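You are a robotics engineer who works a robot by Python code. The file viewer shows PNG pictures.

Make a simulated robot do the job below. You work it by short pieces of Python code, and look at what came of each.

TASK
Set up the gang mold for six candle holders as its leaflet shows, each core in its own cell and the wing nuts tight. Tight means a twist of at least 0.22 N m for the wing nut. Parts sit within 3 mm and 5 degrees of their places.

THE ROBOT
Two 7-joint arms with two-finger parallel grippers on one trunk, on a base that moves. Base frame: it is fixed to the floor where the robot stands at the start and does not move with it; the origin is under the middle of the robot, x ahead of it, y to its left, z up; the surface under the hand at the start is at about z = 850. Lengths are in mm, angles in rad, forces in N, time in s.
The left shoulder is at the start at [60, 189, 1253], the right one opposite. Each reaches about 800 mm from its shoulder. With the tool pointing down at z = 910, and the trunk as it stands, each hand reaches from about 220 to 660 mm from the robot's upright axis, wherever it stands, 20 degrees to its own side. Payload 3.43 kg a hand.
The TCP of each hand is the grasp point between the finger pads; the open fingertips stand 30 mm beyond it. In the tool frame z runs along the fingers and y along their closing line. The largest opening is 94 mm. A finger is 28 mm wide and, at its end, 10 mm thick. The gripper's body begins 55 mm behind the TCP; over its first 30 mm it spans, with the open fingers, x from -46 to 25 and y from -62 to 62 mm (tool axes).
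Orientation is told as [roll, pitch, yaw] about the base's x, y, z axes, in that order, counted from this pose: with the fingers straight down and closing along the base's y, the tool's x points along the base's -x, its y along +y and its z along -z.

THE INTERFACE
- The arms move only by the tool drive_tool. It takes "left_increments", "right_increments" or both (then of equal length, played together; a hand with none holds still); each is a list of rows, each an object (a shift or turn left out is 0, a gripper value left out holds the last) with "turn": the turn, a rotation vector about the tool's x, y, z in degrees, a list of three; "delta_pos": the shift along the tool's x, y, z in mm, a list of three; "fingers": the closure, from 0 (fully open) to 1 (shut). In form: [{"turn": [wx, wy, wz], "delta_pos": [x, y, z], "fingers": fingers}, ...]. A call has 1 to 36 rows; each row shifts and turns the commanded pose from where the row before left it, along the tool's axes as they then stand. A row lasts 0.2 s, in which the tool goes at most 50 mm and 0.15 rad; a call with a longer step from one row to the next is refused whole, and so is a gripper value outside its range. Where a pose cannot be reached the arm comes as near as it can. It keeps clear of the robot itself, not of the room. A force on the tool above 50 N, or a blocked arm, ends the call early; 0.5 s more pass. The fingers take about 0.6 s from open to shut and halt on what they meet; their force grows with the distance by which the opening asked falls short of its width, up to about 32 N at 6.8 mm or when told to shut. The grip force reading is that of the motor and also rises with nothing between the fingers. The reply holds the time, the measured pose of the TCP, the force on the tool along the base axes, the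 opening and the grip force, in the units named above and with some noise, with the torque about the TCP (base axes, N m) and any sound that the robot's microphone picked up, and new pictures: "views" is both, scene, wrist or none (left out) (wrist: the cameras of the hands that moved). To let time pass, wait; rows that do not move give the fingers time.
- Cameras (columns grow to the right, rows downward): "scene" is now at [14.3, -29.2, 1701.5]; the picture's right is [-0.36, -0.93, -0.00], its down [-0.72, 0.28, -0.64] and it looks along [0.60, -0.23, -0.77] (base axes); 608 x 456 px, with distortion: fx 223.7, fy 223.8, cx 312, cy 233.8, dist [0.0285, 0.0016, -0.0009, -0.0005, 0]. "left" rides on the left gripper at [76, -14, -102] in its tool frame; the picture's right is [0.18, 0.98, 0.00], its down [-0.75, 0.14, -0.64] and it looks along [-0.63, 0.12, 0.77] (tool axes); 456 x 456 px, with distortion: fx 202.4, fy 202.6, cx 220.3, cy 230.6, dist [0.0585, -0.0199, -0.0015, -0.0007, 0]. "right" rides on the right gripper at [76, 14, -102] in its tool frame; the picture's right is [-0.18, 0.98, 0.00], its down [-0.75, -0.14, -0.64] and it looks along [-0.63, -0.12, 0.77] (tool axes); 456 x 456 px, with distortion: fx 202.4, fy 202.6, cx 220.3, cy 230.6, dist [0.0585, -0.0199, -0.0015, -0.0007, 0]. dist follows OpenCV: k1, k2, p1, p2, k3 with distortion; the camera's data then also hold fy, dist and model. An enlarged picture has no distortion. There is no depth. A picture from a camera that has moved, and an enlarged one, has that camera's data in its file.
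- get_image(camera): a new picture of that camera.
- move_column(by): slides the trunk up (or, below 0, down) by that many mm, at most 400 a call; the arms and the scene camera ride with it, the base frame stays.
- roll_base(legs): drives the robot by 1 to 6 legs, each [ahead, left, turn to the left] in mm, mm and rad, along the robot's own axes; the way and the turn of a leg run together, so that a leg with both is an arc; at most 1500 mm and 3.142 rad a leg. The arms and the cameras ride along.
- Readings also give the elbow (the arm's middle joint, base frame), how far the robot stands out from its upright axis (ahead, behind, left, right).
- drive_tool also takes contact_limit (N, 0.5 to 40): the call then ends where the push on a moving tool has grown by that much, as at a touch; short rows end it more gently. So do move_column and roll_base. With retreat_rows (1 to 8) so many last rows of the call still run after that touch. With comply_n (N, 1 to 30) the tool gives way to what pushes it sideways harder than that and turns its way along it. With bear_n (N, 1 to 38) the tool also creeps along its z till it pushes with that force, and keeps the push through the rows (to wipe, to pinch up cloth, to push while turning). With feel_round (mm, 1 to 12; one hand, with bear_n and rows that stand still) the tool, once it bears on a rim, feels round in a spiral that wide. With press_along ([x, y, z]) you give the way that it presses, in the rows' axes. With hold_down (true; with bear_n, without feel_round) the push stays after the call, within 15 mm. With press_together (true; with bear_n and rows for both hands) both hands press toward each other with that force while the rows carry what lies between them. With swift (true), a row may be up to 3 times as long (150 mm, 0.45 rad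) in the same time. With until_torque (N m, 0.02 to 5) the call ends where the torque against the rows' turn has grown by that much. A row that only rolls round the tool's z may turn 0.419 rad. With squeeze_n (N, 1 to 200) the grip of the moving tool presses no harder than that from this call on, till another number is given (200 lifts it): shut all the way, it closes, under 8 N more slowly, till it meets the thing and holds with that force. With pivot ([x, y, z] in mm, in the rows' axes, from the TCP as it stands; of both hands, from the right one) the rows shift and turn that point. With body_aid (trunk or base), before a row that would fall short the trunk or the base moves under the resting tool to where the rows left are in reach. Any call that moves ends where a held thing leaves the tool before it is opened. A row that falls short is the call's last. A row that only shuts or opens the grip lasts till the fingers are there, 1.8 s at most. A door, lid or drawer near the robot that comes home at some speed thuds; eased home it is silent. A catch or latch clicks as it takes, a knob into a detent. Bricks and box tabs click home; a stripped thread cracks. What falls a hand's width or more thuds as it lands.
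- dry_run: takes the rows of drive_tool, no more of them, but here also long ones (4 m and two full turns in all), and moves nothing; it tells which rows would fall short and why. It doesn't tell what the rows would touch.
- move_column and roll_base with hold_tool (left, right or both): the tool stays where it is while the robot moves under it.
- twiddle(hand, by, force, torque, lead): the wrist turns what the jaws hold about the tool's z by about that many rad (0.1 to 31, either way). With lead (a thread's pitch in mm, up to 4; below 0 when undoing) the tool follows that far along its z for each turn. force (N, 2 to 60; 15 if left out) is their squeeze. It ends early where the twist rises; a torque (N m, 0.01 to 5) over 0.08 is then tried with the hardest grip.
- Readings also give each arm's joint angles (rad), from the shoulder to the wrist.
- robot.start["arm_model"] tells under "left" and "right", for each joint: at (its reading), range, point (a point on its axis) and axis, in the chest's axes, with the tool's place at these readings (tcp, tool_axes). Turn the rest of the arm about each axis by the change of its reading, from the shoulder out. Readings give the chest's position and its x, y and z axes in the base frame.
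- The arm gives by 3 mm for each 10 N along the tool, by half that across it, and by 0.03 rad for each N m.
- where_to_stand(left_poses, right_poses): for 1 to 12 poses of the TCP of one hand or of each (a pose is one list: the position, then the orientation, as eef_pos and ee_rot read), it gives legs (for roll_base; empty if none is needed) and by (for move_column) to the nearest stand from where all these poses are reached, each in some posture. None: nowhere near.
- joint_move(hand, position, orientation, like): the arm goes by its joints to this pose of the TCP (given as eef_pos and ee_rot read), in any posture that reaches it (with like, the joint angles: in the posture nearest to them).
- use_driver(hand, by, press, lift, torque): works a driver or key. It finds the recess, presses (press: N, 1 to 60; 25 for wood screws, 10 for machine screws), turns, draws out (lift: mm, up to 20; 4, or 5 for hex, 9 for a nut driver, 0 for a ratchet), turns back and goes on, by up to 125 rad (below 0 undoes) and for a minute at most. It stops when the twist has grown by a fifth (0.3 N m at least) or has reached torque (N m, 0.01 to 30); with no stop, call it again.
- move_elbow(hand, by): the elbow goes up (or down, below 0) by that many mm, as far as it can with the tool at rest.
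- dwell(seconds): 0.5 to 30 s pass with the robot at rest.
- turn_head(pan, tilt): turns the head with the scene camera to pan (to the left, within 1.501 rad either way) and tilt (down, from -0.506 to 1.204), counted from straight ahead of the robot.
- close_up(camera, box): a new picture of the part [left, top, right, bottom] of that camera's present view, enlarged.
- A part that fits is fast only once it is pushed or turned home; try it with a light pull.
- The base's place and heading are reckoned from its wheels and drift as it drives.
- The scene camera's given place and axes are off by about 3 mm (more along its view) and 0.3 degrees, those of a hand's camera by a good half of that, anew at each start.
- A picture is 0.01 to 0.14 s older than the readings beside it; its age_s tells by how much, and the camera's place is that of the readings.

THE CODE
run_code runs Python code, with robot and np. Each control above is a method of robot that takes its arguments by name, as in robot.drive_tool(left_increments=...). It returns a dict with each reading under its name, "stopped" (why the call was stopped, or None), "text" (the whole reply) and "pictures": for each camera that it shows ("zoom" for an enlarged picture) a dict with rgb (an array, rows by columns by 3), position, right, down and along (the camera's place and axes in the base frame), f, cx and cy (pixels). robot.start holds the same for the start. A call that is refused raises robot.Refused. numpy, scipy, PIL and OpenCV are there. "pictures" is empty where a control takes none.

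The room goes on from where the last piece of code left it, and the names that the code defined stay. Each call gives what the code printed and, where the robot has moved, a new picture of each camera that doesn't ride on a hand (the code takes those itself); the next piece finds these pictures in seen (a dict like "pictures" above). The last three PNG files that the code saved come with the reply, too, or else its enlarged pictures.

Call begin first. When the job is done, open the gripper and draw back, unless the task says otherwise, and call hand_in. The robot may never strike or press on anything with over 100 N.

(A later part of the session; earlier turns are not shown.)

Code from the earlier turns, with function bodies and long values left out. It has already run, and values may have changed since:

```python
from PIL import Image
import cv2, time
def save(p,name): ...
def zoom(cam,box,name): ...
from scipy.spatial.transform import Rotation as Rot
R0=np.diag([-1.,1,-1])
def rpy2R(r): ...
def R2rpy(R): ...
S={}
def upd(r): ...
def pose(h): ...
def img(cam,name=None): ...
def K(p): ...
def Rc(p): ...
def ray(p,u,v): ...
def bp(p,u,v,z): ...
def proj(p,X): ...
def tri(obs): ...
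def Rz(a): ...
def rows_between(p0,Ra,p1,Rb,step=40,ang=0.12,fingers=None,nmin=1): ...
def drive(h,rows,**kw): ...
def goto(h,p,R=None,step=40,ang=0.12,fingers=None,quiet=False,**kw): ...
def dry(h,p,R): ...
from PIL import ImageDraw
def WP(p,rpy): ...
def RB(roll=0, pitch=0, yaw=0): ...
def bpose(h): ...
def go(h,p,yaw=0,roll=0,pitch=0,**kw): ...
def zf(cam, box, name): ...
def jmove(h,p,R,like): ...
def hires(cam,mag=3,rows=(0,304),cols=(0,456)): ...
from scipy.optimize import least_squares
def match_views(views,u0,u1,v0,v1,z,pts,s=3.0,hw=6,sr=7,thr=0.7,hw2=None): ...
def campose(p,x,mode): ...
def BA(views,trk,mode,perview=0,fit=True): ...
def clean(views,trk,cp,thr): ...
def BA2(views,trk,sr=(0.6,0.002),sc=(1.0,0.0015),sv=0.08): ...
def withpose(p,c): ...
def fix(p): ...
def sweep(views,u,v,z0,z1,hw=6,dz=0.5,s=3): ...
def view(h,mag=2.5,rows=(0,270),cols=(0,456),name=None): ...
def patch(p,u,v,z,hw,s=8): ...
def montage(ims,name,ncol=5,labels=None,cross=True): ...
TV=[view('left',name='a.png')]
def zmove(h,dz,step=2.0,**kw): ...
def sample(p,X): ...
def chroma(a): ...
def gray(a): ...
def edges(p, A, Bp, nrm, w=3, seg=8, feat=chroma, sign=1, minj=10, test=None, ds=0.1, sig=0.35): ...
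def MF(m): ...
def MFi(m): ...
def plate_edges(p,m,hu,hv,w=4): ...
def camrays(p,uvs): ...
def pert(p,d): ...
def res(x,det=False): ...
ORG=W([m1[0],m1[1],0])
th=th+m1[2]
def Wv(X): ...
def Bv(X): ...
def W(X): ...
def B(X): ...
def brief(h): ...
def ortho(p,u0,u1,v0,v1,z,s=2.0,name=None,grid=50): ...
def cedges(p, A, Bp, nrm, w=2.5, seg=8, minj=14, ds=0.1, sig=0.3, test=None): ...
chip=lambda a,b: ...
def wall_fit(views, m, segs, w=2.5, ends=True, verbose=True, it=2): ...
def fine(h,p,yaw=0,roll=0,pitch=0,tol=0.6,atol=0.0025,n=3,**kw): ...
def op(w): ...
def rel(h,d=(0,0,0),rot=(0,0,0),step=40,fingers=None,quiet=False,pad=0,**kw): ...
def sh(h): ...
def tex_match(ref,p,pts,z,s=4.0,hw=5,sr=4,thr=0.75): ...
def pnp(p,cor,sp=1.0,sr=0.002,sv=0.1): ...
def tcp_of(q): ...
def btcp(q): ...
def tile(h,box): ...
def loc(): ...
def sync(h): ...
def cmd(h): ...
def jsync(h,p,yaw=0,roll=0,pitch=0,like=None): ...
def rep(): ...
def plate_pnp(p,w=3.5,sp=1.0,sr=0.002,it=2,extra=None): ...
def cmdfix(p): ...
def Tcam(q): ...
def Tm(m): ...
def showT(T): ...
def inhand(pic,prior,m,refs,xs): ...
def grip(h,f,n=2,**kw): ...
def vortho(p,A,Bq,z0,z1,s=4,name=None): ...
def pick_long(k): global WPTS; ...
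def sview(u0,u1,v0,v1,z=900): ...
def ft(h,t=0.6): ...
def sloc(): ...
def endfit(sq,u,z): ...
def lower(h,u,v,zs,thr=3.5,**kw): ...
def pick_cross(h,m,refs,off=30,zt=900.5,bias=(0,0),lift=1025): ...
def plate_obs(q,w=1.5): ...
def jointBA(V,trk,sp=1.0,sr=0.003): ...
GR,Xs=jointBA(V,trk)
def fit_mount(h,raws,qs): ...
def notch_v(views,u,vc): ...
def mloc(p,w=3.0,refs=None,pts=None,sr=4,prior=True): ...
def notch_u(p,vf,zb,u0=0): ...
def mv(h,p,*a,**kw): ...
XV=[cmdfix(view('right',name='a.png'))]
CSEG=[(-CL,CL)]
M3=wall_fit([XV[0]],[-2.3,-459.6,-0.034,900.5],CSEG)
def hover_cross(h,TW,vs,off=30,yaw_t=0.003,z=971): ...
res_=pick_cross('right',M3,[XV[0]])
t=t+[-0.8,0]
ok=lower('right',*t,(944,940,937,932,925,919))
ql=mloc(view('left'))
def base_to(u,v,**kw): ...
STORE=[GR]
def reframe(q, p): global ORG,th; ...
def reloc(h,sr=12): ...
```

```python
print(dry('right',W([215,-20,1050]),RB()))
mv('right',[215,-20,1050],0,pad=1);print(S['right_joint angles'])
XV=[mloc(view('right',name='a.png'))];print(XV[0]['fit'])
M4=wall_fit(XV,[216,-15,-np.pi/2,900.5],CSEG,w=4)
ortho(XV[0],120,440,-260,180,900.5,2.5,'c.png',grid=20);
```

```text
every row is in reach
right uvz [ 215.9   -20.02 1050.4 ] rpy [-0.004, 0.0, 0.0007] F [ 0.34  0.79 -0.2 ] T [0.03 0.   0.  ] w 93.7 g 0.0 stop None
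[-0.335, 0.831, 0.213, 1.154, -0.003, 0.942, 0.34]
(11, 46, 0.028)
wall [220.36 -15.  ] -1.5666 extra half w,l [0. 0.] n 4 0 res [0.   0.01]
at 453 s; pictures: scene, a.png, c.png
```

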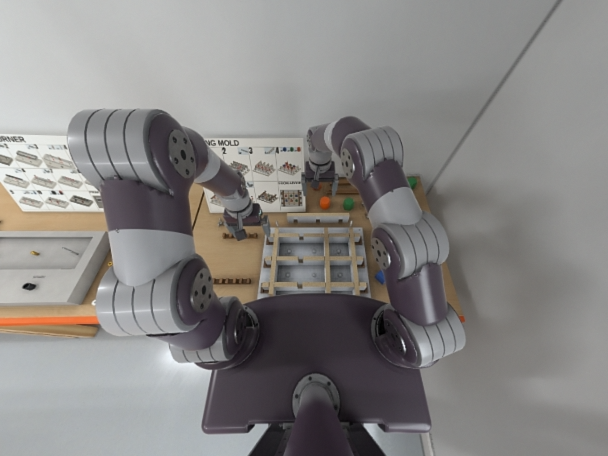

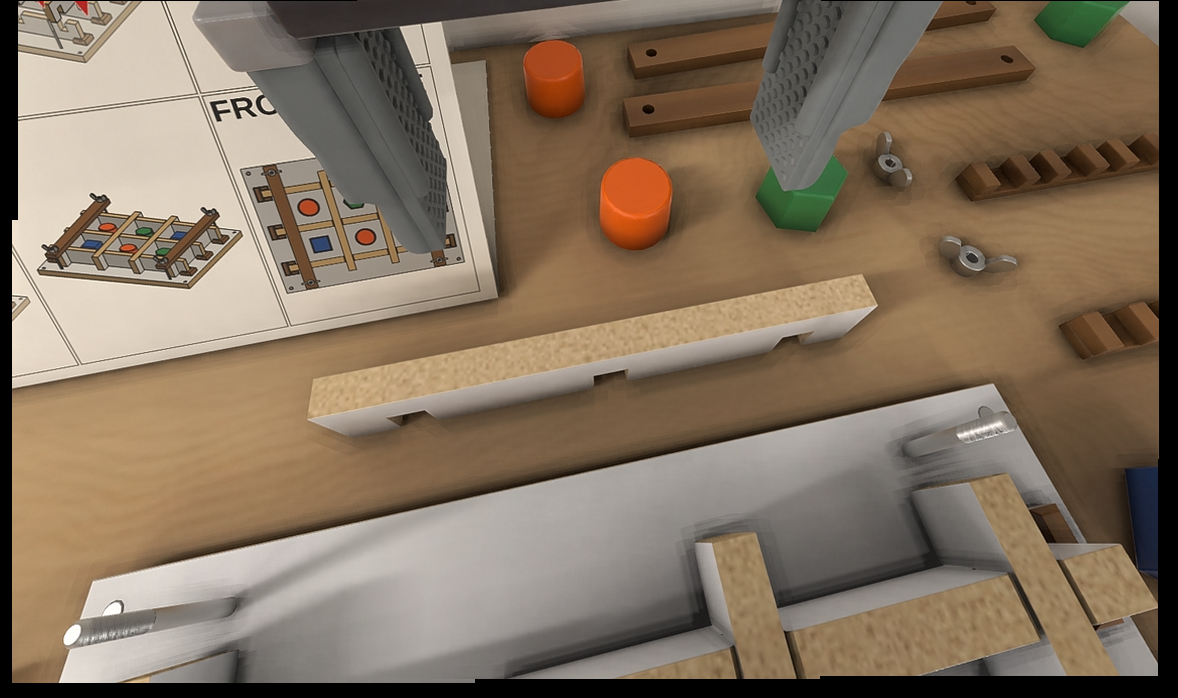

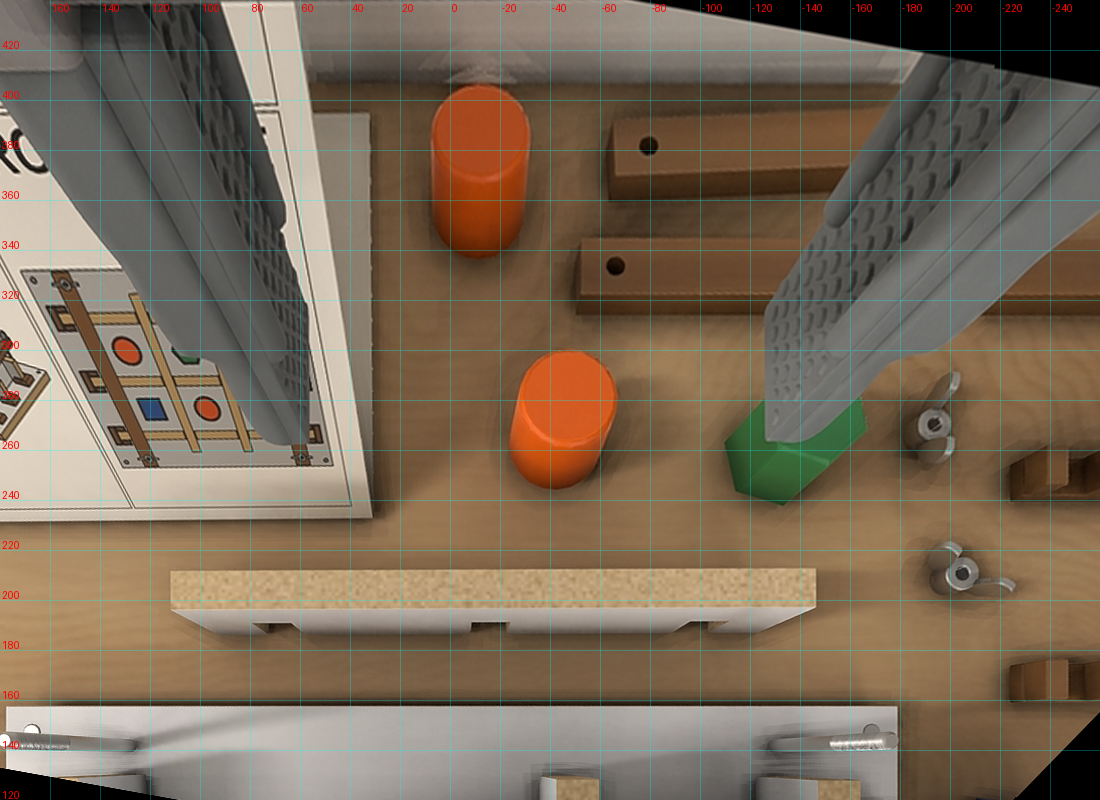

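```python
M4=wall_fit(XV,[204.4,-17,-np.pi/2+0.004,900.5],CSEG)
mv('left',[20,280,1060],0,quiet=True)
mv('right',[204,-47,1020],-np.pi/2+0.03,quiet=True)
res_=pick_cross('right',M4,XV)
if res_:
    TW,Q0c,RF=res_
    mv('right',[60,-47,1025],-np.pi/2,quiet=True)
    mv('right',[50,0,1025],0,quiet=True)
    t,Tw=hover_cross('right',TW,48.3)
    mv('left',[0,215,1015],-np.pi/2,roll=-0.25,pad=1,fingers=0);print(S['left_joint angles'])
    ql=mloc(view('left'));print(ql['fit']);vortho(ql,(-140,Tw[1,3]+7.85),(140,Tw[1,3]+7.85),880,985,4,'b.png');print(notch_u(ql,Tw[1,3]+7.85,Tw[2,3]-50))
```

```text
wall [204.6  -17.13] -1.5665 extra half w,l [-0.2   0.12] n 62 2 res [0.01 0.02]
ref (20, 0.019) [205.83 -47.01 950.47] [    0.72     0.42 -1563.72] want [204.73 -47.13]
right uvz [203.21 -48.87 896.1 ] rpy [-0.0, -0.001, -1.5663] F [-0.5  0.2  0.3] T [-0.01 -0.    0.05] w 35.7 g 0.1 stop None
(15, 0.029) (array([204.24, -47.74, 895.99]), array([ 0.  , -0.  , -1.56]))
right uvz [203.27 -48.37 896.2 ] rpy [-0.002, -0.001, -1.5663] F [-0.07  0.07  1.4 ] T [ 0.04 -0.03  0.01] w 20.8 g 0.4 stop None
right uvz [203.21 -48.87 896.2 ] rpy [-0.002, -0.003, -1.5673] F [0.33 1.07 1.  ] T [0.24 0.02 0.05] w 20.0 g 32.3 stop None
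right uvz [204.34 -48.42 920.2 ] rpy [-0.002, -0.003, -1.5673] F [ 0.08 -0.21 -0.7 ] T [-0.04 -0.02  0.01] w 20.0 g 32.0 stop None
right uvz [ 203.2   -48.16 1025.3 ] rpy [-0.002, -0.003, -1.5673] F [ 0.07  0.07 -1.9 ] T [-0.04  0.04  0.01] w 20.0 g 32.1 stop None
inhand fit (23, 0.025)
(array([204.22, -17.4 , 900.42]), array([   -0.67,    -0.01, -1565.54])) [204.6  -17.13  -1.57 900.5 ]
(63, 36, 0.041) [ -0.27  48.38 975.72] [-3.75 -0.93  8.09]
(64, 35, 0.036) [ -1.02  48.12 975.81] [ 1.36 -1.13  4.51]
(63, 35, 0.037) [  0.21  48.99 975.94] [-0.81 -1.25  4.61]
left uvz [  -0.53  215.77 1015.8 ] rpy [-0.002, -0.249, -1.5693] F [-0.28 -0.15  0.8 ] T [ 0.01 -0.04  0.01] w 93.7 g 0.0 stop None
[0.279, 0.012, 0.922, 1.841, 0.52, 0.494, -2.33]
(17, 50, 0.049)
[[ 8.83 -8.24]
 [ 8.78 -8.21]
 [ 8.96   nan]]
at 482 s; pictures: scene, a.png, b.png
```

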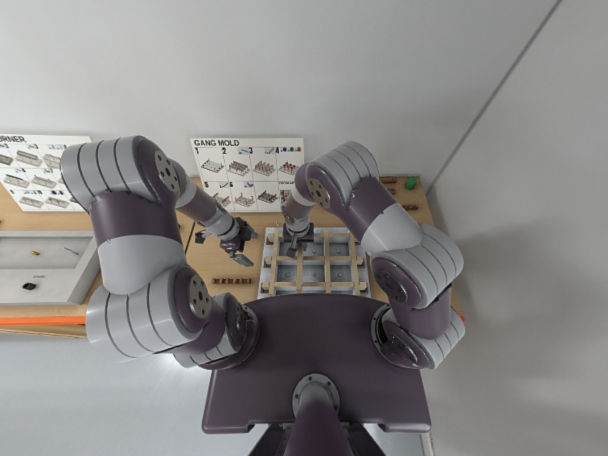

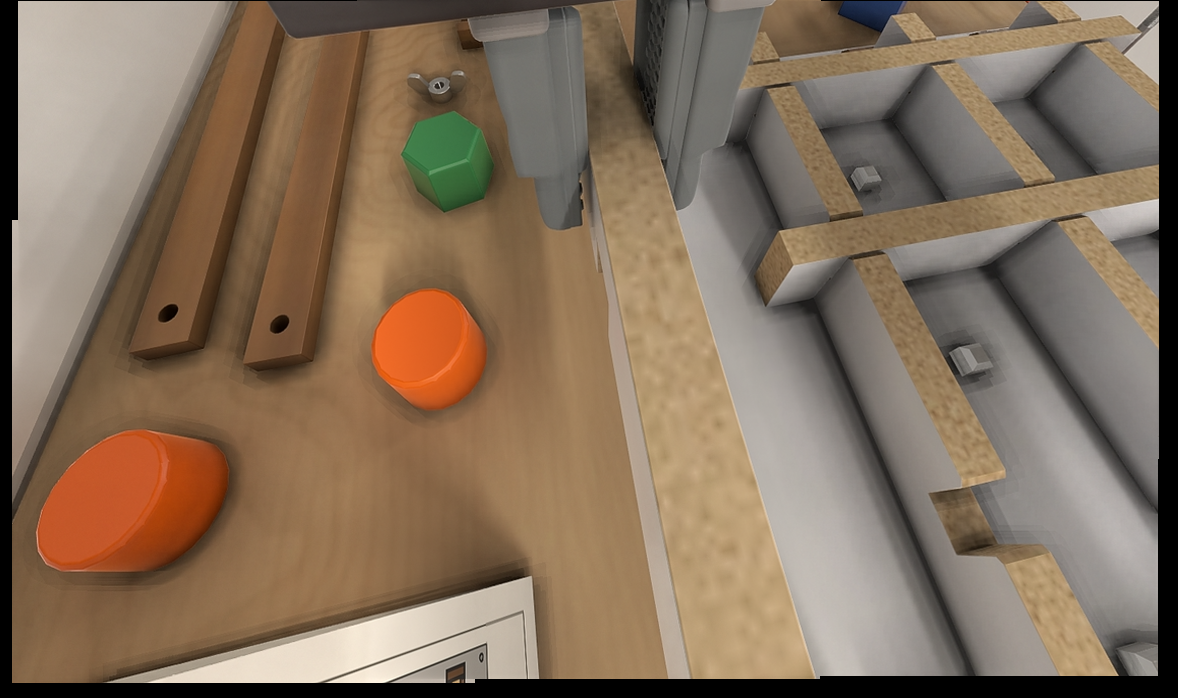

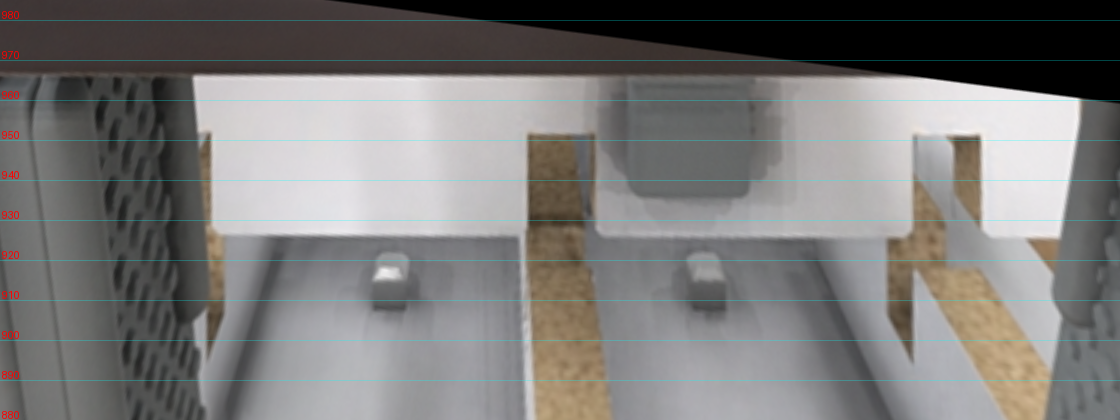

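```python
t=t+[-0.5,-0.4]
mv('right',[*t,950],step=5,contact_limit=5)
ok=lower('right',*t,(944,940,937,932,925,919));print(S['right_joint angles'])
if ok:
    mv('right',[*t,914],step=1.2,pad=2)
    grip('right',op(40))
    mv('right',[*t,1030],step=15)
    mv('right',[40,-250,1040],0,fingers=0)
ql=mloc(view('left'));vortho(ql,(-140,48.3+7.85),(140,48.3+7.85),860,965,4,'b.png');
mv('left',[20,250,1050],0)
mv('right',[30,-260,1020],0,pad=1);BV=[mloc(view('right',name='a.png'))];print(BV[0]['fit'])
ortho(BV[0],-100,140,-330,-190,895,4,'c.png',grid=20);
```

```text
right uvz [ 30.19  48.8  950.1 ] rpy [0.001, -0.002, 0.0027] F [-0.21  0.07 -1.4 ] T [ 0.   -0.04  0.  ] w 20.0 g 31.8 stop None
944 [ 30.96  48.88 945.6 ] [-0.01  0.28 -0.2 ] [-0.03  0.07 -0.03]
940 [ 30.49  47.81 940.9 ] [-0.58  0.55 -0.5 ] [ 0.03  0.09 -0.04]
937 [ 31.33  48.11 937.2 ] [-0.23  0.77  0.3 ] [ 0.01  0.09 -0.1 ]
932 [ 31.9   47.99 931.7 ] [-0.69 -0.72  0.9 ] [ 0.01  0.07 -0.01]
925 [ 29.94  46.95 926.  ] [-0.59  1.26 -0.7 ] [ 0.01  0.09 -0.06]
919 [ 30.75  48.81 919.9 ] [-0.43  0.42 -0.6 ] [ 0.01  0.1  -0.07]
[-0.67, 0.667, 0.595, 1.55, -0.002, 0.326, 0.675]
right uvz [ 30.71  47.46 915.2 ] rpy [0.001, -0.002, 0.0017] F [0.04 1.49 2.4 ] T [-0.02  0.02  0.  ] w 20.0 g 31.8 stop None
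right uvz [ 29.01  47.85 913.9 ] rpy [0.001, -0.002, 0.0017] F [0.14 0.14 0.1 ] T [ 0.   -0.01 -0.03] w 39.8 g 0.1 stop None
right uvz [  29.14   48.   1029.9 ] rpy [0.001, -0.002, 0.0017] F [-0.09  0.92  0.1 ] T [-0.01  0.02 -0.02] w 39.8 g 0.2 stop None
right uvz [  40.39 -250.87 1039.6 ] rpy [0.001, 0.0, 0.0017] F [-0.5   0.34  0.6 ] T [-0.01  0.01  0.  ] w 93.6 g 0.2 stop None
left uvz [  19.91  249.23 1049.7 ] rpy [0.0, -0.002, 0.0047] F [-0.79  0.48 -0.3 ] T [-0.04 -0.03 -0.04] w 93.7 g 0.0 stop None
right uvz [  29.63 -260.36 1019.  ] rpy [0.001, 0.0, 0.0017] F [ 0.01 -0.42  0.1 ] T [-0.04 -0.   -0.01] w 93.6 g 0.0 stop None
(39, 37, 0.041)
at 506 s; pictures: scene, b.png, a.png, c.png
```

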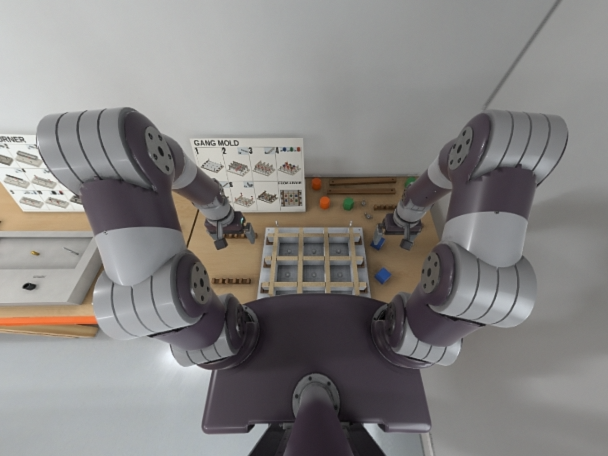

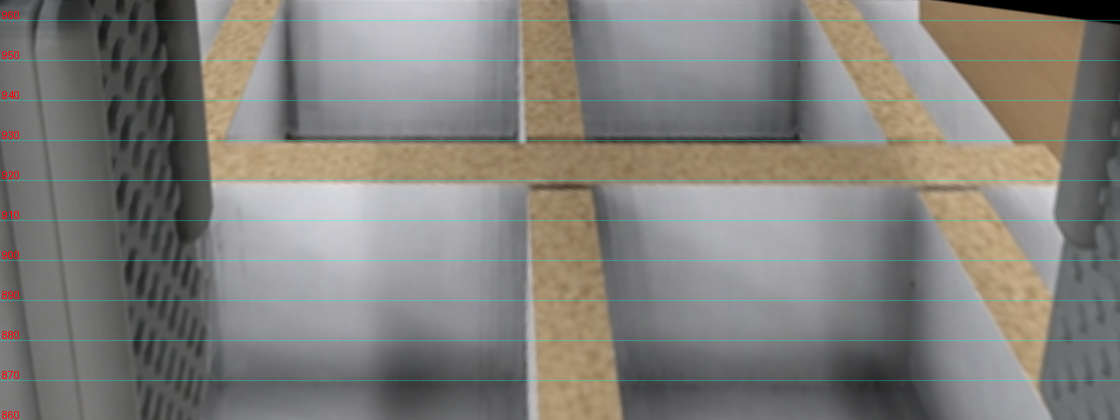

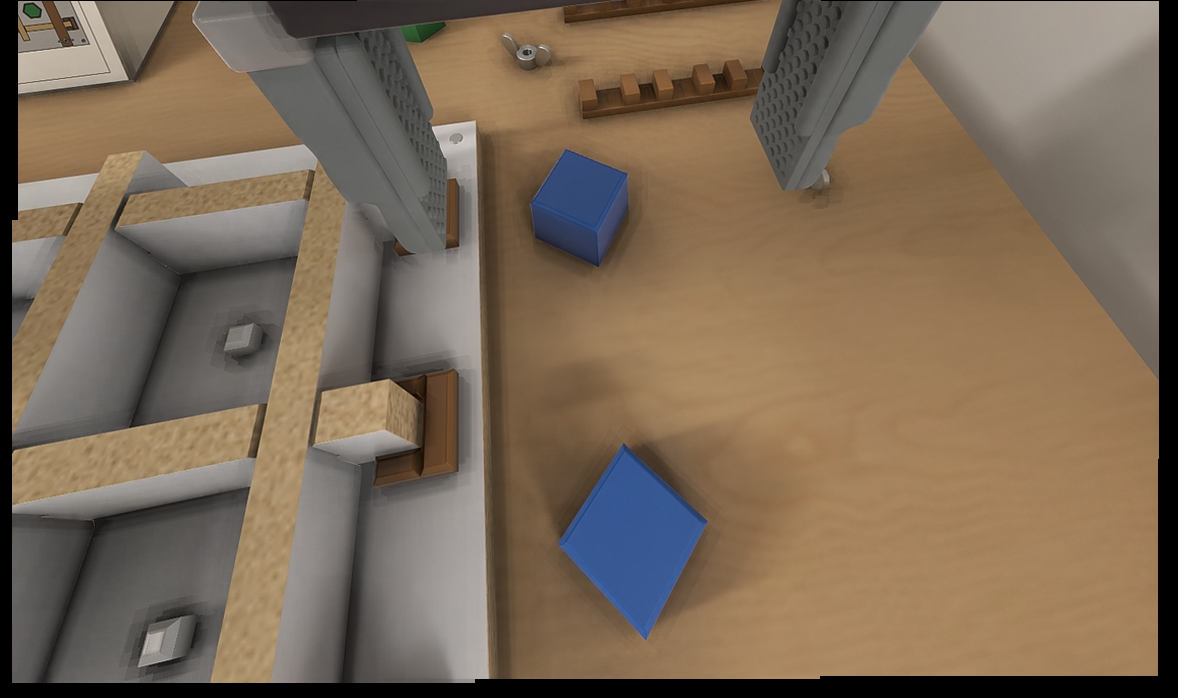

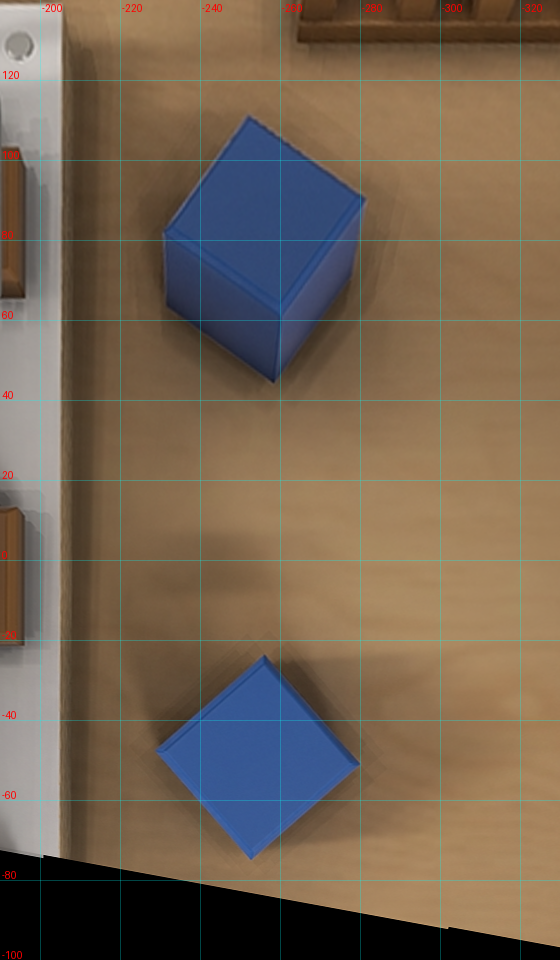

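```python
from scipy.spatial import ConvexHull
def score(rgb,col):
    a=rgb.astype('f4');R,G,Bl=a[...,0],a[...,1],a[...,2];s=R+G+Bl+30
    if col=='blue': return (Bl-R)/s-0.05
    if col=='green': return (G-R)/s-0.05
    return (R-G)/s-0.19
NS={'blue':4,'green':6,'orange':32}
def core_pts(col,g):
    rb,rt,h,c=g;n=NS[col];a=2*np.pi*(np.arange(n)+0.5)/n;k=1/np.cos(np.pi/n)   # r = apothem; a flat faces +x
    return np.vstack([np.c_[r*k*np.cos(a),r*k*np.sin(a),np.full(n,z)] for r,z in((rb,0),(rt,h-c),(rt-c*0.8,h))])
def contour(p,col,X):
    sc=cv2.GaussianBlur(score(p['rgb'],col),(0,0),0.8);c=proj(p,X)[0]
    m=((sc>0)&(p['rgb'].max(-1)>12)).astype('u1');m=cv2.morphologyEx(m,cv2.MORPH_OPEN,np.ones((3,3)))
    cs,_=cv2.findContours(m,cv2.RETR_EXTERNAL,cv2.CHAIN_APPROX_NONE);cs=[x for x in cs if len(x)>60]
    if not cs: return np.zeros((0,2))
    d=[cv2.pointPolygonTest(x,(float(c[0]),float(c[1])),True) for x in cs];x=cs[int(np.argmax(d))][:,0].astype(float)
    if max(d)<-25*p['f']/np.linalg.norm(X-p['position']): return np.zeros((0,2))
    cen=x.mean(0);x=x+0.5*(x-cen)/np.linalg.norm(x-cen,axis=1)[:,None]
    return x[::max(1,len(x)//150)]
def hull_res(p,Xw,pts):
    c=(Xw-np.array(p['position']))@Rc(p).T;uv=c[:,:2]/c[:,2:]*p['f']+[p['cx'],p['cy']]
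    eq=ConvexHull(uv).equations;return (pts@eq[:,:2].T+eq[:,2]).max(1)*c[:,2].mean()/p['f']
GEO={'blue':[19,18,40,1.5],'green':[19,18,40,1.5],'orange':[20,19,40,1.5]}
ZB=850.8
def core_fit(views,col,m,z0=ZB,geo=False,fitz=False,name=None):
    g0=np.array(GEO[col],float);P=[contour(p,col,W([m[0],m[1],z0+25])) for p in views]
    def Xw(x): return (core_pts(col,g0+(x[4:] if geo else 0))@Rz(x[2]).T+[x[0],x[1],z0+(x[3] if fitz else 0)])@Rz(th).T+ORG
    def res(x,det=False):
        r=np.concatenate([hull_res(p,Xw(x),c) for p,c in zip(views,P) if len(c)])
        return r if det else np.r_[r,x[3:]*0.05]
    best=None
    for y in ([m[2]] if len(m)>2 else np.arange(3)*2*np.pi/NS[col]/3):
        x=np.r_[m[0],m[1],y,np.zeros(5)]
        for fs in(2,0.25): s=least_squares(res,x,loss='cauchy',f_scale=fs,x_scale=[1,1,.05,1,1,1,1,1]);x=s.x
        if best is None or s.cost<best.cost: best=s
    x=best.x;per=2*np.pi/NS[col];x[2]=(x[2]+per/2)%per-per/2;r=np.abs(res(x,True))
    print(col,'at',x[:2],'yaw',round(x[2],3),'dz',round(x[3],2),'geo',g0+x[4:],'n',[len(c) for c in P],'res',np.percentile(r,[50,75]))
    if geo: GEO[col]=list(g0+x[4:])
    if name:
        ims=[]
        for p,c in zip(views,P):
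            im=p['rgb'].copy();uv=proj(p,Xw(x));hh=ConvexHull(uv);cv2.polylines(im,[(uv[hh.vertices]*16).astype('i4')],True,(255,255,0),1,cv2.LINE_AA,4)
            cx,cy=uv.mean(0).astype(int);im=np.pad(im,((200,200),(200,200),(0,0)));ims.append(im[cy+40:cy+360,cx+40:cx+360][::-1,::-1])
        Image.fromarray(np.hstack(ims[:4])).save(name)
    return x[:4]
mv('right',[90,-250,990],-0.6,pad=1,quiet=True);BV.append(mloc(view('right')))
mv('right',[30,-250,1000],np.pi/2,pad=1,quiet=True);BV.append(cmdfix(view('right')))
mv('right',[30,-230,1000],-np.pi/2,pad=1,quiet=True);BV.append(mloc(view('right')))
print([v.get('fit') for v in BV])
CB1=core_fit(BV,'blue',[88,-256],geo=True,name='a.png');CB2=core_fit(BV,'blue',[-49,-254],geo=True,name='b.png')
```

```text
[(39, 37, 0.041), (8, 30, 0.024), None, (7, 40, 0.097)]
blue at [  89.74 -255.36] yaw -0.621 dz 0.0 geo [18.87 18.35 65.85 26.82] n [151, 202, 188, 185] res [0.22 1.06]
blue at [ -48.39 -253.78] yaw 0.722 dz -0.0 geo [19.02 18.71 62.85 24.6 ] n [199, 165, 166, 166] res [0.28 1.22]
at 520 s; pictures: scene, a.png, b.png
```

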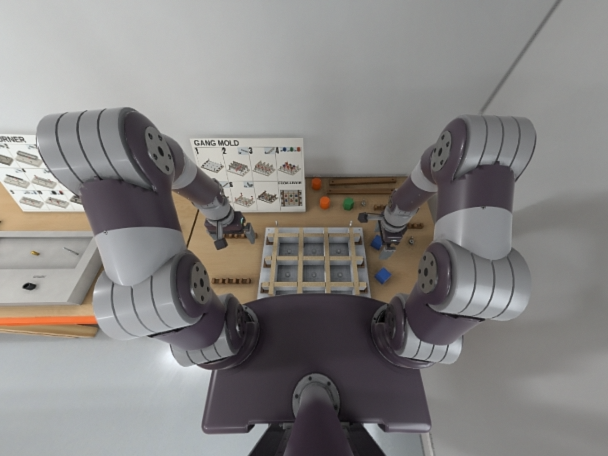

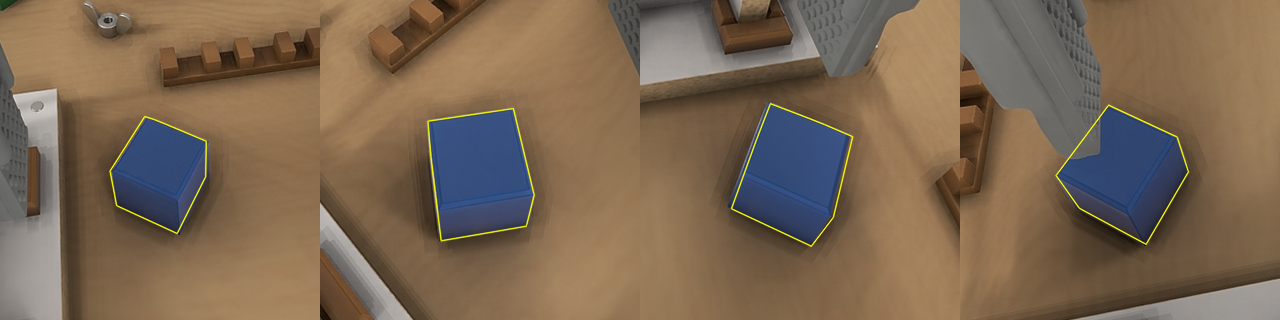

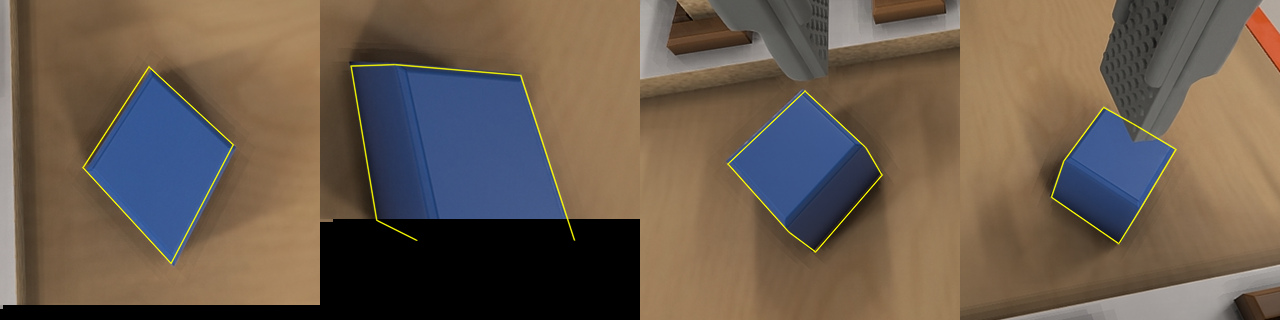

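```python
_cp=core_pts
def core_pts(col,g): return _cp(col,[g[0],g[1],g[2],1.5])
GEO['blue']=[19,18.5,40,1.5]
vs=[BV[0],BV[1],BV[3]]
CB1=core_fit(vs,'blue',[89.7,-255.4,-0.62],geo=True);g1=GEO['blue'];CB2=core_fit(vs,'blue',[-48.4,-253.8,0.72],geo=True);GEO['blue']=list((np.array(g1)+GEO['blue'])/2)
core_fit([BV[2]],'blue',CB1[:3]);print(btcp(BV[0]),btcp(BV[1]),btcp(BV[3]))
mv('right',[*CB1[:2],980],CB1[2],fingers=op(56),quiet=True)
mv('right',[*CB1[:2],935],CB1[2],pad=1)
p=cmdfix(view('right',name='a.png'));core_fit([p],'blue',CB1[:3],fitz=True,name='b.png');print(btcp(p))
```

```text
blue at [  90.15 -256.22] yaw -0.623 dz 0.0 geo [19.58 18.3  39.24  1.5 ] n [151, 202, 185] res [0.17 0.3 ]
blue at [ -49.15 -254.63] yaw 0.72 dz 0.0 geo [20.02 18.94 37.37  1.5 ] n [199, 165, 166] res [0.15 0.37]
blue at [  89.67 -253.92] yaw -0.624 dz 0.0 geo [19.8  18.62 38.3   1.5 ] n [188] res [0.17 0.25]
(array([  31.17, -261.03, 1020.97]), array([-0.,  0.,  0.])) (array([  91.76, -251.4 ,  990.07]), array([-0. ,  0. , -0.6])) (array([  29.88, -231.38,  999.51]), array([ 0.  ,  0.  , -1.56]))
right uvz [  90.64 -255.95  935.3 ] rpy [-0.002, 0.001, -0.6233] F [ 0.01 -0.42 -0.5 ] T [ 0.   -0.03 -0.01] w 55.8 g 0.0 stop None
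blue at [  89.41 -254.98] yaw -0.625 dz 0.86 geo [19.8  18.62 38.3   1.5 ] n [171] res [0.11 0.18]
(array([  90.2 , -256.19,  934.83]), array([-0.  ,  0.  , -0.62]))
at 523 s; pictures: scene, a.png, b.png
```

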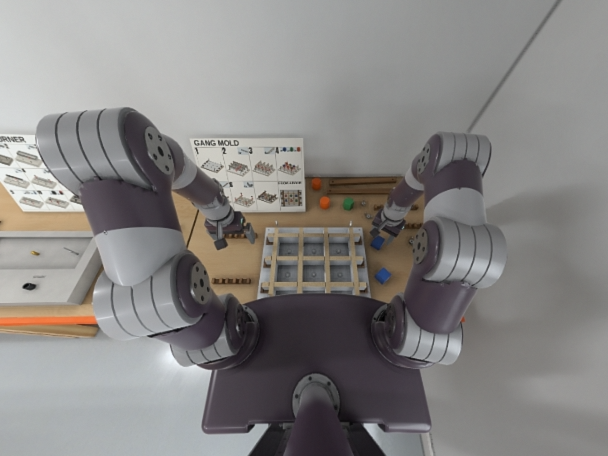

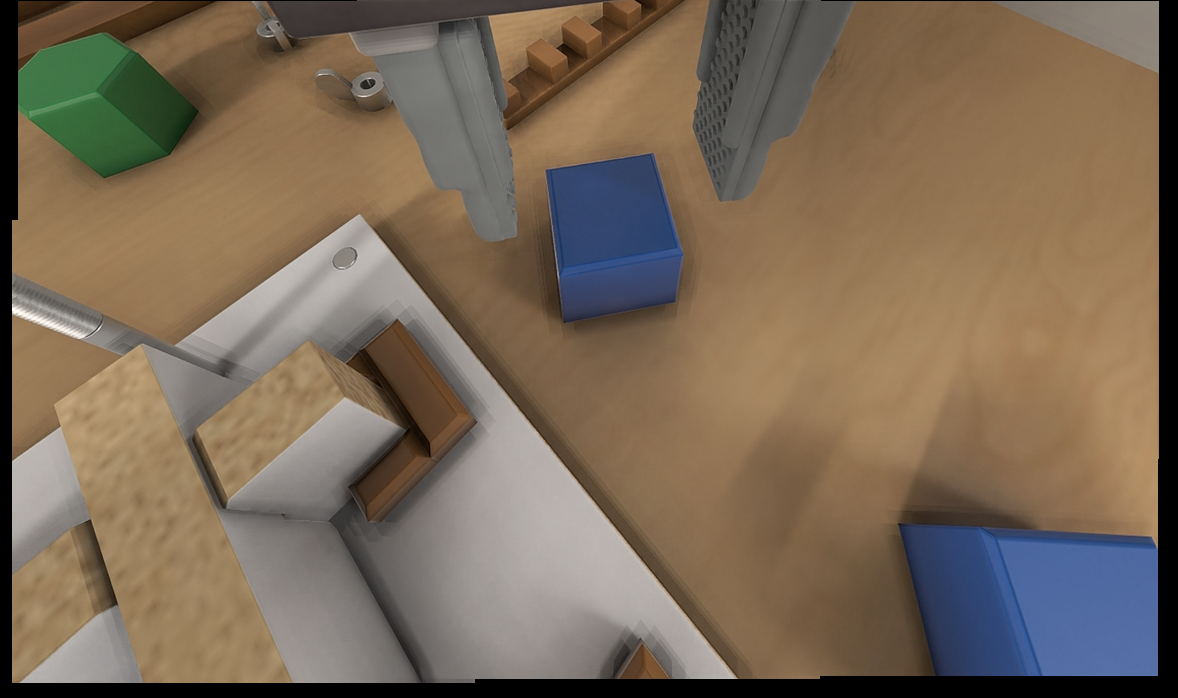

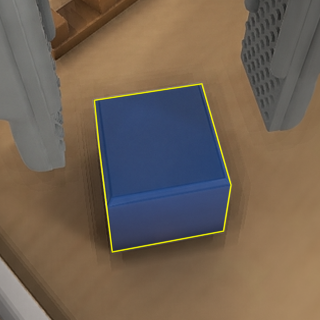

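```python
def toolplane(p,x,y0,y1,z0,z1,s=8,name=None,grid=5):
    P,R=tcp_of(p);ys=y0+np.arange(int((y1-y0)*s))/s;zs=z0+np.arange(int((z1-z0)*s))/s
    X=np.zeros((len(zs),len(ys),3));X[...,0]=x;X[...,1]=-ys[None,:];X[...,2]=zs[:,None]
    o=sample(p,X@R.T+P).astype('u1');im=Image.fromarray(o);d=ImageDraw.Draw(im,'RGBA')
    for z in np.arange(np.ceil(z0/grid)*grid,z1,grid): d.line([(0,(z-z0)*s),(o.shape[1],(z-z0)*s)],fill=(0,255,255,60));d.text((2,(z-z0)*s-11),'%d'%z,fill=(255,0,0,255))
    for y in np.arange(np.ceil(y0/grid)*grid,y1,grid): d.line([((y-y0)*s,0),((y-y0)*s,o.shape[0])],fill=(0,255,255,60));d.text(((y-y0)*s+2,2),'%d'%-y,fill=(255,0,0,255))
    if name: im.save(name)
    return im
toolplane(p,14,-55,55,-35,40,10,'a.png');toolplane(fix(TV[0]),14,-30,30,-35,40,10,'b.png');
```

```text
at 523 s; pictures: a.png, b.png
```

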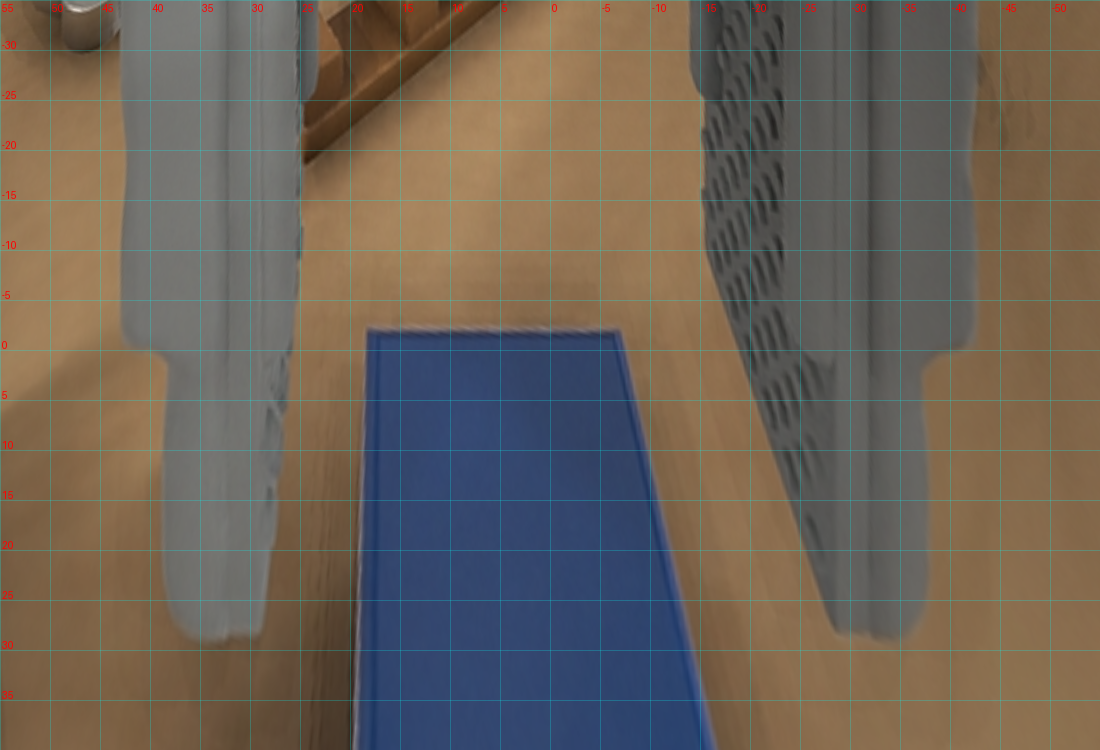

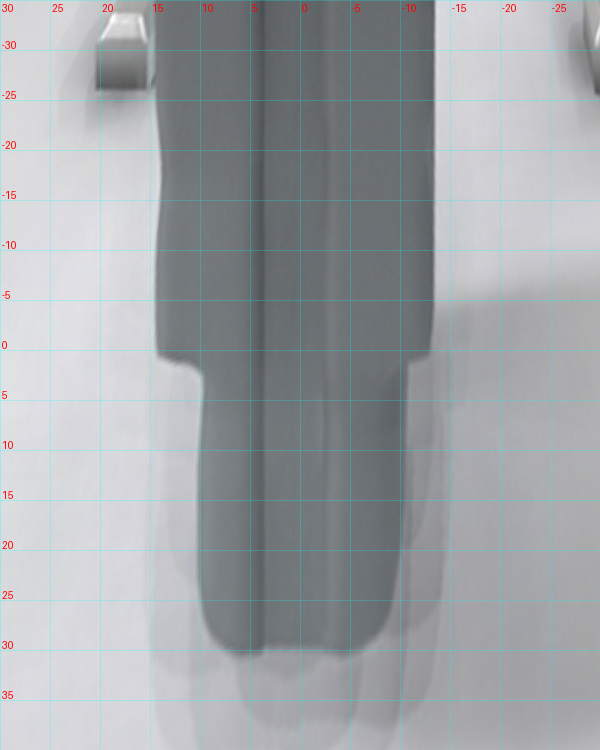

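```python
GEO['blue']=[19.9,18.5,39.3,1.5]
def core_inhand(h,col,name=None,yaw0=0):
    p=cmdfix(view(h,mag=3,rows=(80,270),cols=(120,340)));P,R=tcp_of(p)
    hgt=GEO[col][2];X0=np.array([0,0,8+hgt]);c=contour(p,col,P+R@[8,0,25]);pts=core_pts(col,GEO[col])
    # drop contour points that border on the grey fingers
    keep=[];cen=c.mean(0)
    for x in c:
        y=(x+5*(x-cen)/np.linalg.norm(x-cen)).round().astype(int);a=p['rgb'][y[1],x[0].astype(int) if False else y[0]].astype(float)
        keep.append(True)
    def Tt(x):
        T=np.eye(4);T[:3,:3]=Rot.from_rotvec([x[3],x[4],0]).as_matrix()@R0@Rz(yaw0+x[5]);T[:3,3]=X0+x[:3];return T
    def res(x,det=False):
        T=Tt(x);r=hull_res(p,(pts@T[:3,:3].T+T[:3,3])@R.T+P,c)
        return r if det else np.r_[r,x[0]*0.1,x[1]*0.3,x[2]*0.4,x[3:5]*30,x[5]*3]
    x=np.zeros(6)
    for fs in(1,0.2): x=least_squares(res,x,loss='cauchy',f_scale=fs,x_scale=[1,1,1,.03,.03,.03]).x
    T=Tt(x);r=np.abs(res(x,True));print('in hand: foot',T[:3,3],'tilt,yaw',x[3:]*1000,'res',np.percentile(r,[30,50,75]))
    if name:
        im=p['rgb'].copy();uv=proj(p,(pts@T[:3,:3].T+T[:3,3])@R.T+P);cv2.polylines(im,[(uv[ConvexHull(uv).vertices]*16).astype('i4')],True,(255,255,0),1,cv2.LINE_AA,4)
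        Image.fromarray(im[280:800,400:1020][::-1,::-1]).save(name)
    return T
def pick_core(h,col,m,yaw,zl=1000,w0=56):
    mv(h,[m[0],m[1],935],yaw,quiet=True,fingers=op(w0),pad=1)
    p=cmdfix(view(h,mag=2.5,rows=(30,230),cols=(110,330)));x=core_fit([p],col,m[:3])
    if np.linalg.norm(x[:2]-np.array(m[:2]))>6: print('core not where expected');return None
    r=mv(h,[x[0],x[1],ZB+GEO[col][2]+8],yaw,step=8,contact_limit=5)
    if r['stopped']: return None
    grip(h,op(2*GEO[col][0]+2));grip(h,1.0,3)
    mv(h,[x[0],x[1],zl],yaw,step=25,pad=2)
    return core_inhand(h,col,'a.png')
TC=pick_core('right','blue',CB1,CB1[2])
```

```text
blue at [  89.5  -255.17] yaw -0.623 dz 0.0 geo [19.9 18.5 39.3  1.5] n [168] res [0.11 0.17]
right uvz [  91.62 -255.22  897.4 ] rpy [-0.002, 0.002, -0.6233] F [0.34 0.5  0.2 ] T [-0.01 -0.    0.  ] w 55.8 g 0.0 stop None
right uvz [  91.48 -255.22  897.6 ] rpy [-0.002, 0.002, -0.6233] F [-0.28 -0.01 -0.7 ] T [ 0.04  0.01 -0.01] w 41.4 g 0.0 stop None
right uvz [  91.48 -255.37  897.  ] rpy [-0.001, -0.001, -0.6233] F [0.05 0.92 0.1 ] T [ 0.   -0.01  0.01] w 36.9 g 31.4 stop None
right uvz [  90.13 -255.04  999.6 ] rpy [-0.002, -0.001, -0.6233] F [ 0.41  0.72 -0.6 ] T [0.01 0.01 0.04] w 36.9 g 32.3 stop None
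in hand: foot [ 1.33  0.2  46.82] tilt,yaw [-8.95 14.96  9.03] res [0.06 0.11 0.27]
at 530 s; pictures: scene, a.png
```

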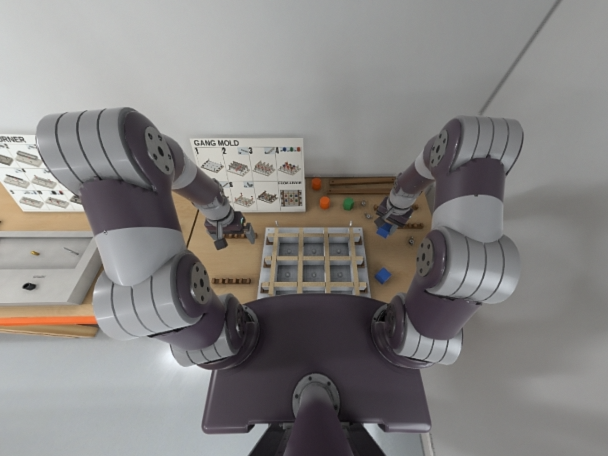

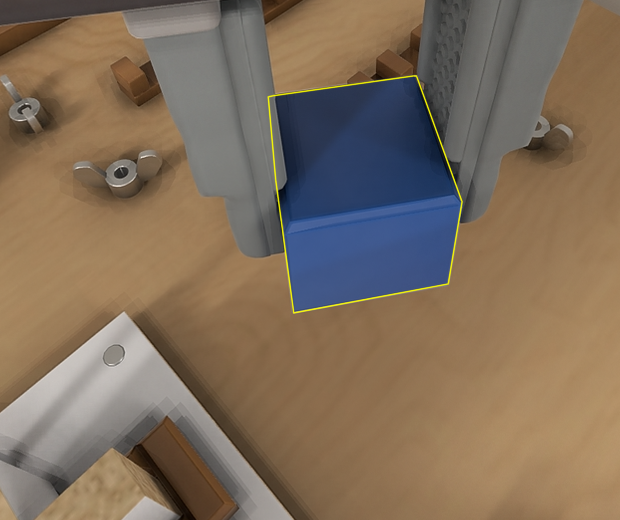

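```python
def Ttcp(q):
    P,R=tcp_of(q);T=np.eye(4);T[:3,:3]=Rz(-th)@R;T[:3,3]=B(P);return T
def hover_part(h,TC,tgt,yaw,z,yaw_t=None,zc=None,tol=0.45,locate=None,dzw=8):
    locate=locate or (lambda: mloc(view(h)))
    T0=np.eye(4);T0[:3,:3]=Rz(yaw)@R0;off=(T0@TC)[:3,3];t=np.array(tgt,float)-off[:2]
    c,_=cmd(h);mv(h,[*t,c[2] if zc is None else zc],yaw+0.02,quiet=True)
    mv(h,[*t,z+dzw],yaw+0.02,quiet=True,step=20);mv(h,[*t,z],yaw,pad=1,step=4,quiet=True)
    for i in range(3):
        q=locate();Tw=Ttcp(q)@TC;X,e=showT(Tw);print(q['fit'],X,e)
        d=np.array(tgt)-X[:2]
        if np.abs(d).max()<tol or i==2: t=t+d*0.7;break
        t=t+d
        mv(h,[*t,z+dzw],yaw+0.02,quiet=True);mv(h,[*t,z],yaw,pad=1,step=4,quiet=True)
    return t,Tw,q
PEG={(i,j):(48.15*i-0.2,96.3*j+0.2) for i in(1,-1) for j in(1,0,-1)}
montage([patch(x,*PEG[k],881,10,9) for x in(GR[0],GR[2],GR[5],GR[7]) for k in PEG],'b.png',6)
t,Tw,q=hover_part('right',TC,PEG[1,-1],0,975);print(S['right_joint angles'])
Image.fromarray(q['rgb'][::-1,::-1]).save('a.png')
```

```text
(54, 39, 0.066) [ 48.5  -96.35 928.03] [ 6.69 18.25 15.37]
(54, 39, 0.055) [ 47.77 -96.53 928.07] [ 5.88 20.49 15.47]
[-0.284, 0.384, 0.656, 1.787, -0.003, 0.318, 0.291]
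at 536 s; pictures: scene, b.png, a.png
```

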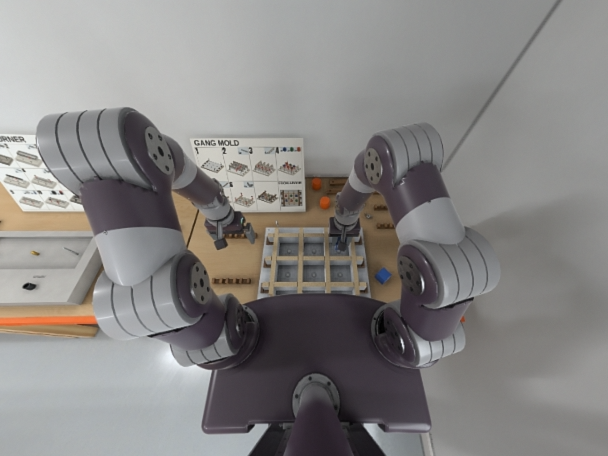

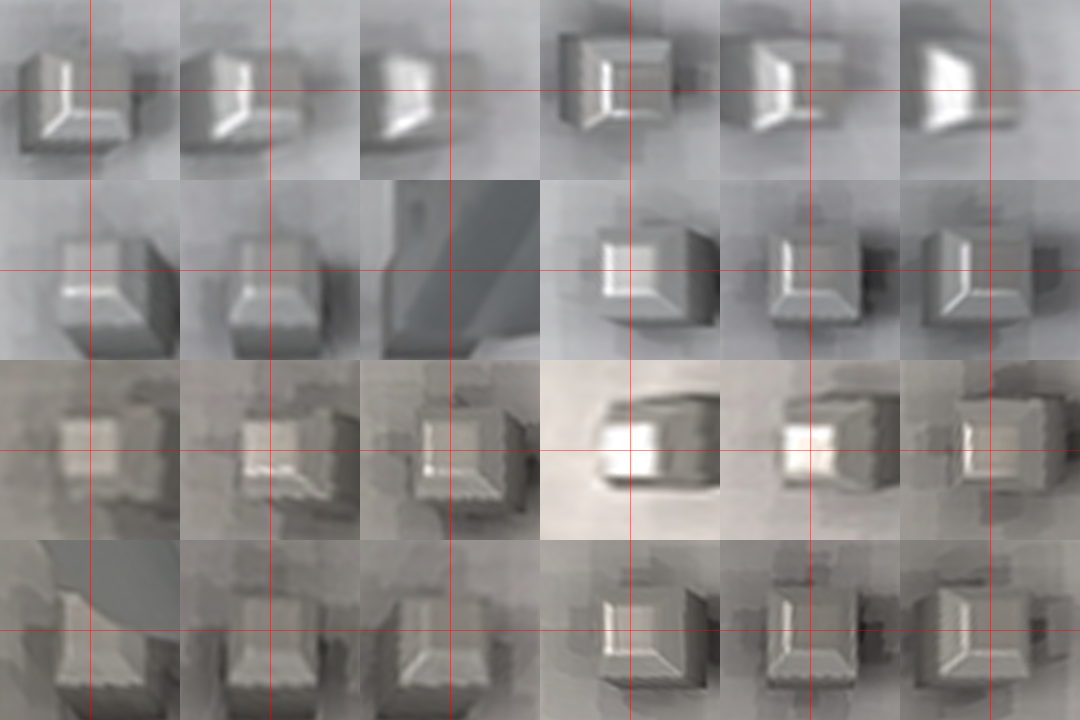

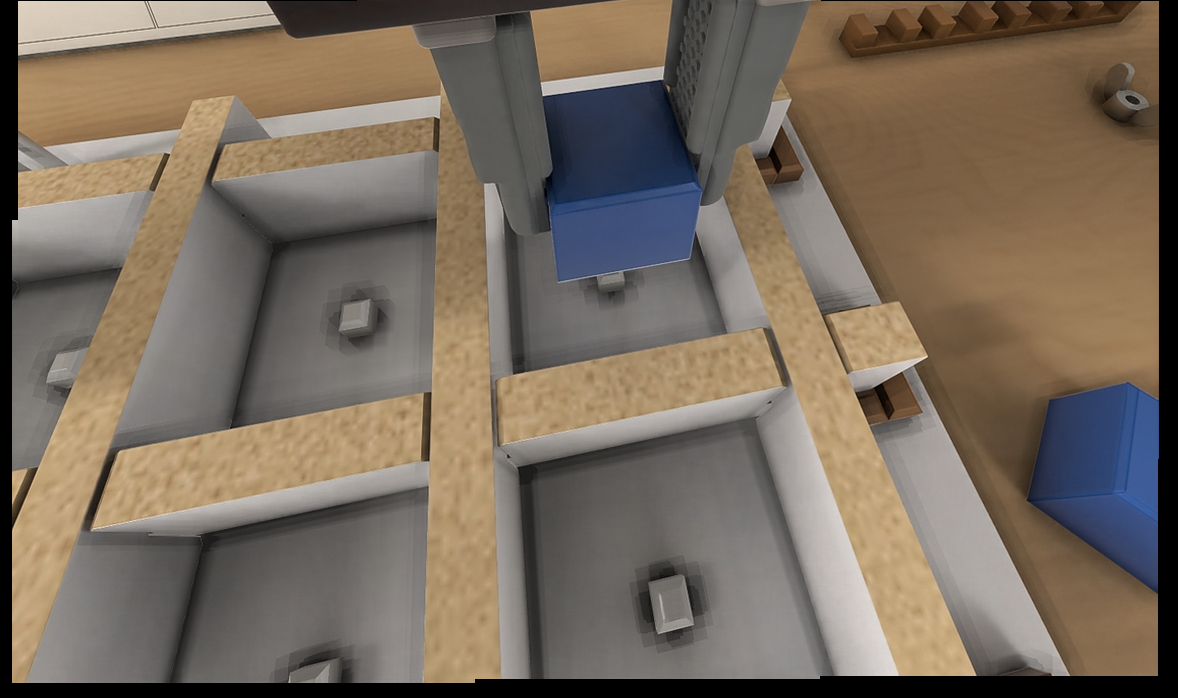

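```python
mv('right',[*t,934],step=8,contact_limit=5)
ok=lower('right',*t,(928,925,922,919,917))
```

```text
right uvz [ 48.68 -95.66 932.4 ] rpy [-0.004, 0.005, 0.0047] F [-0.06 -0.35 -0.9 ] T [ 0.02 -0.01  0.  ] w 36.9 g 32.3 stop None
928 [ 48.09 -94.54 927.7 ] [ 0.13  0.71 -0.5 ] [0.   0.   0.03]
925 [ 49.52 -95.07 926.1 ] [ 0.98  0.45 -0.5 ] [ 0.04 -0.04 -0.01]
922 [ 49.19 -96.28 921.4 ] [ 2.75  0.27 -1.1 ] [-0.01 -0.14 -0.01]
919 [ 50.28 -94.28 918.7 ] [3.74 0.43 0.9 ] [ 0.02 -0.14 -0.06]
at 544 s; pictures: scene
```

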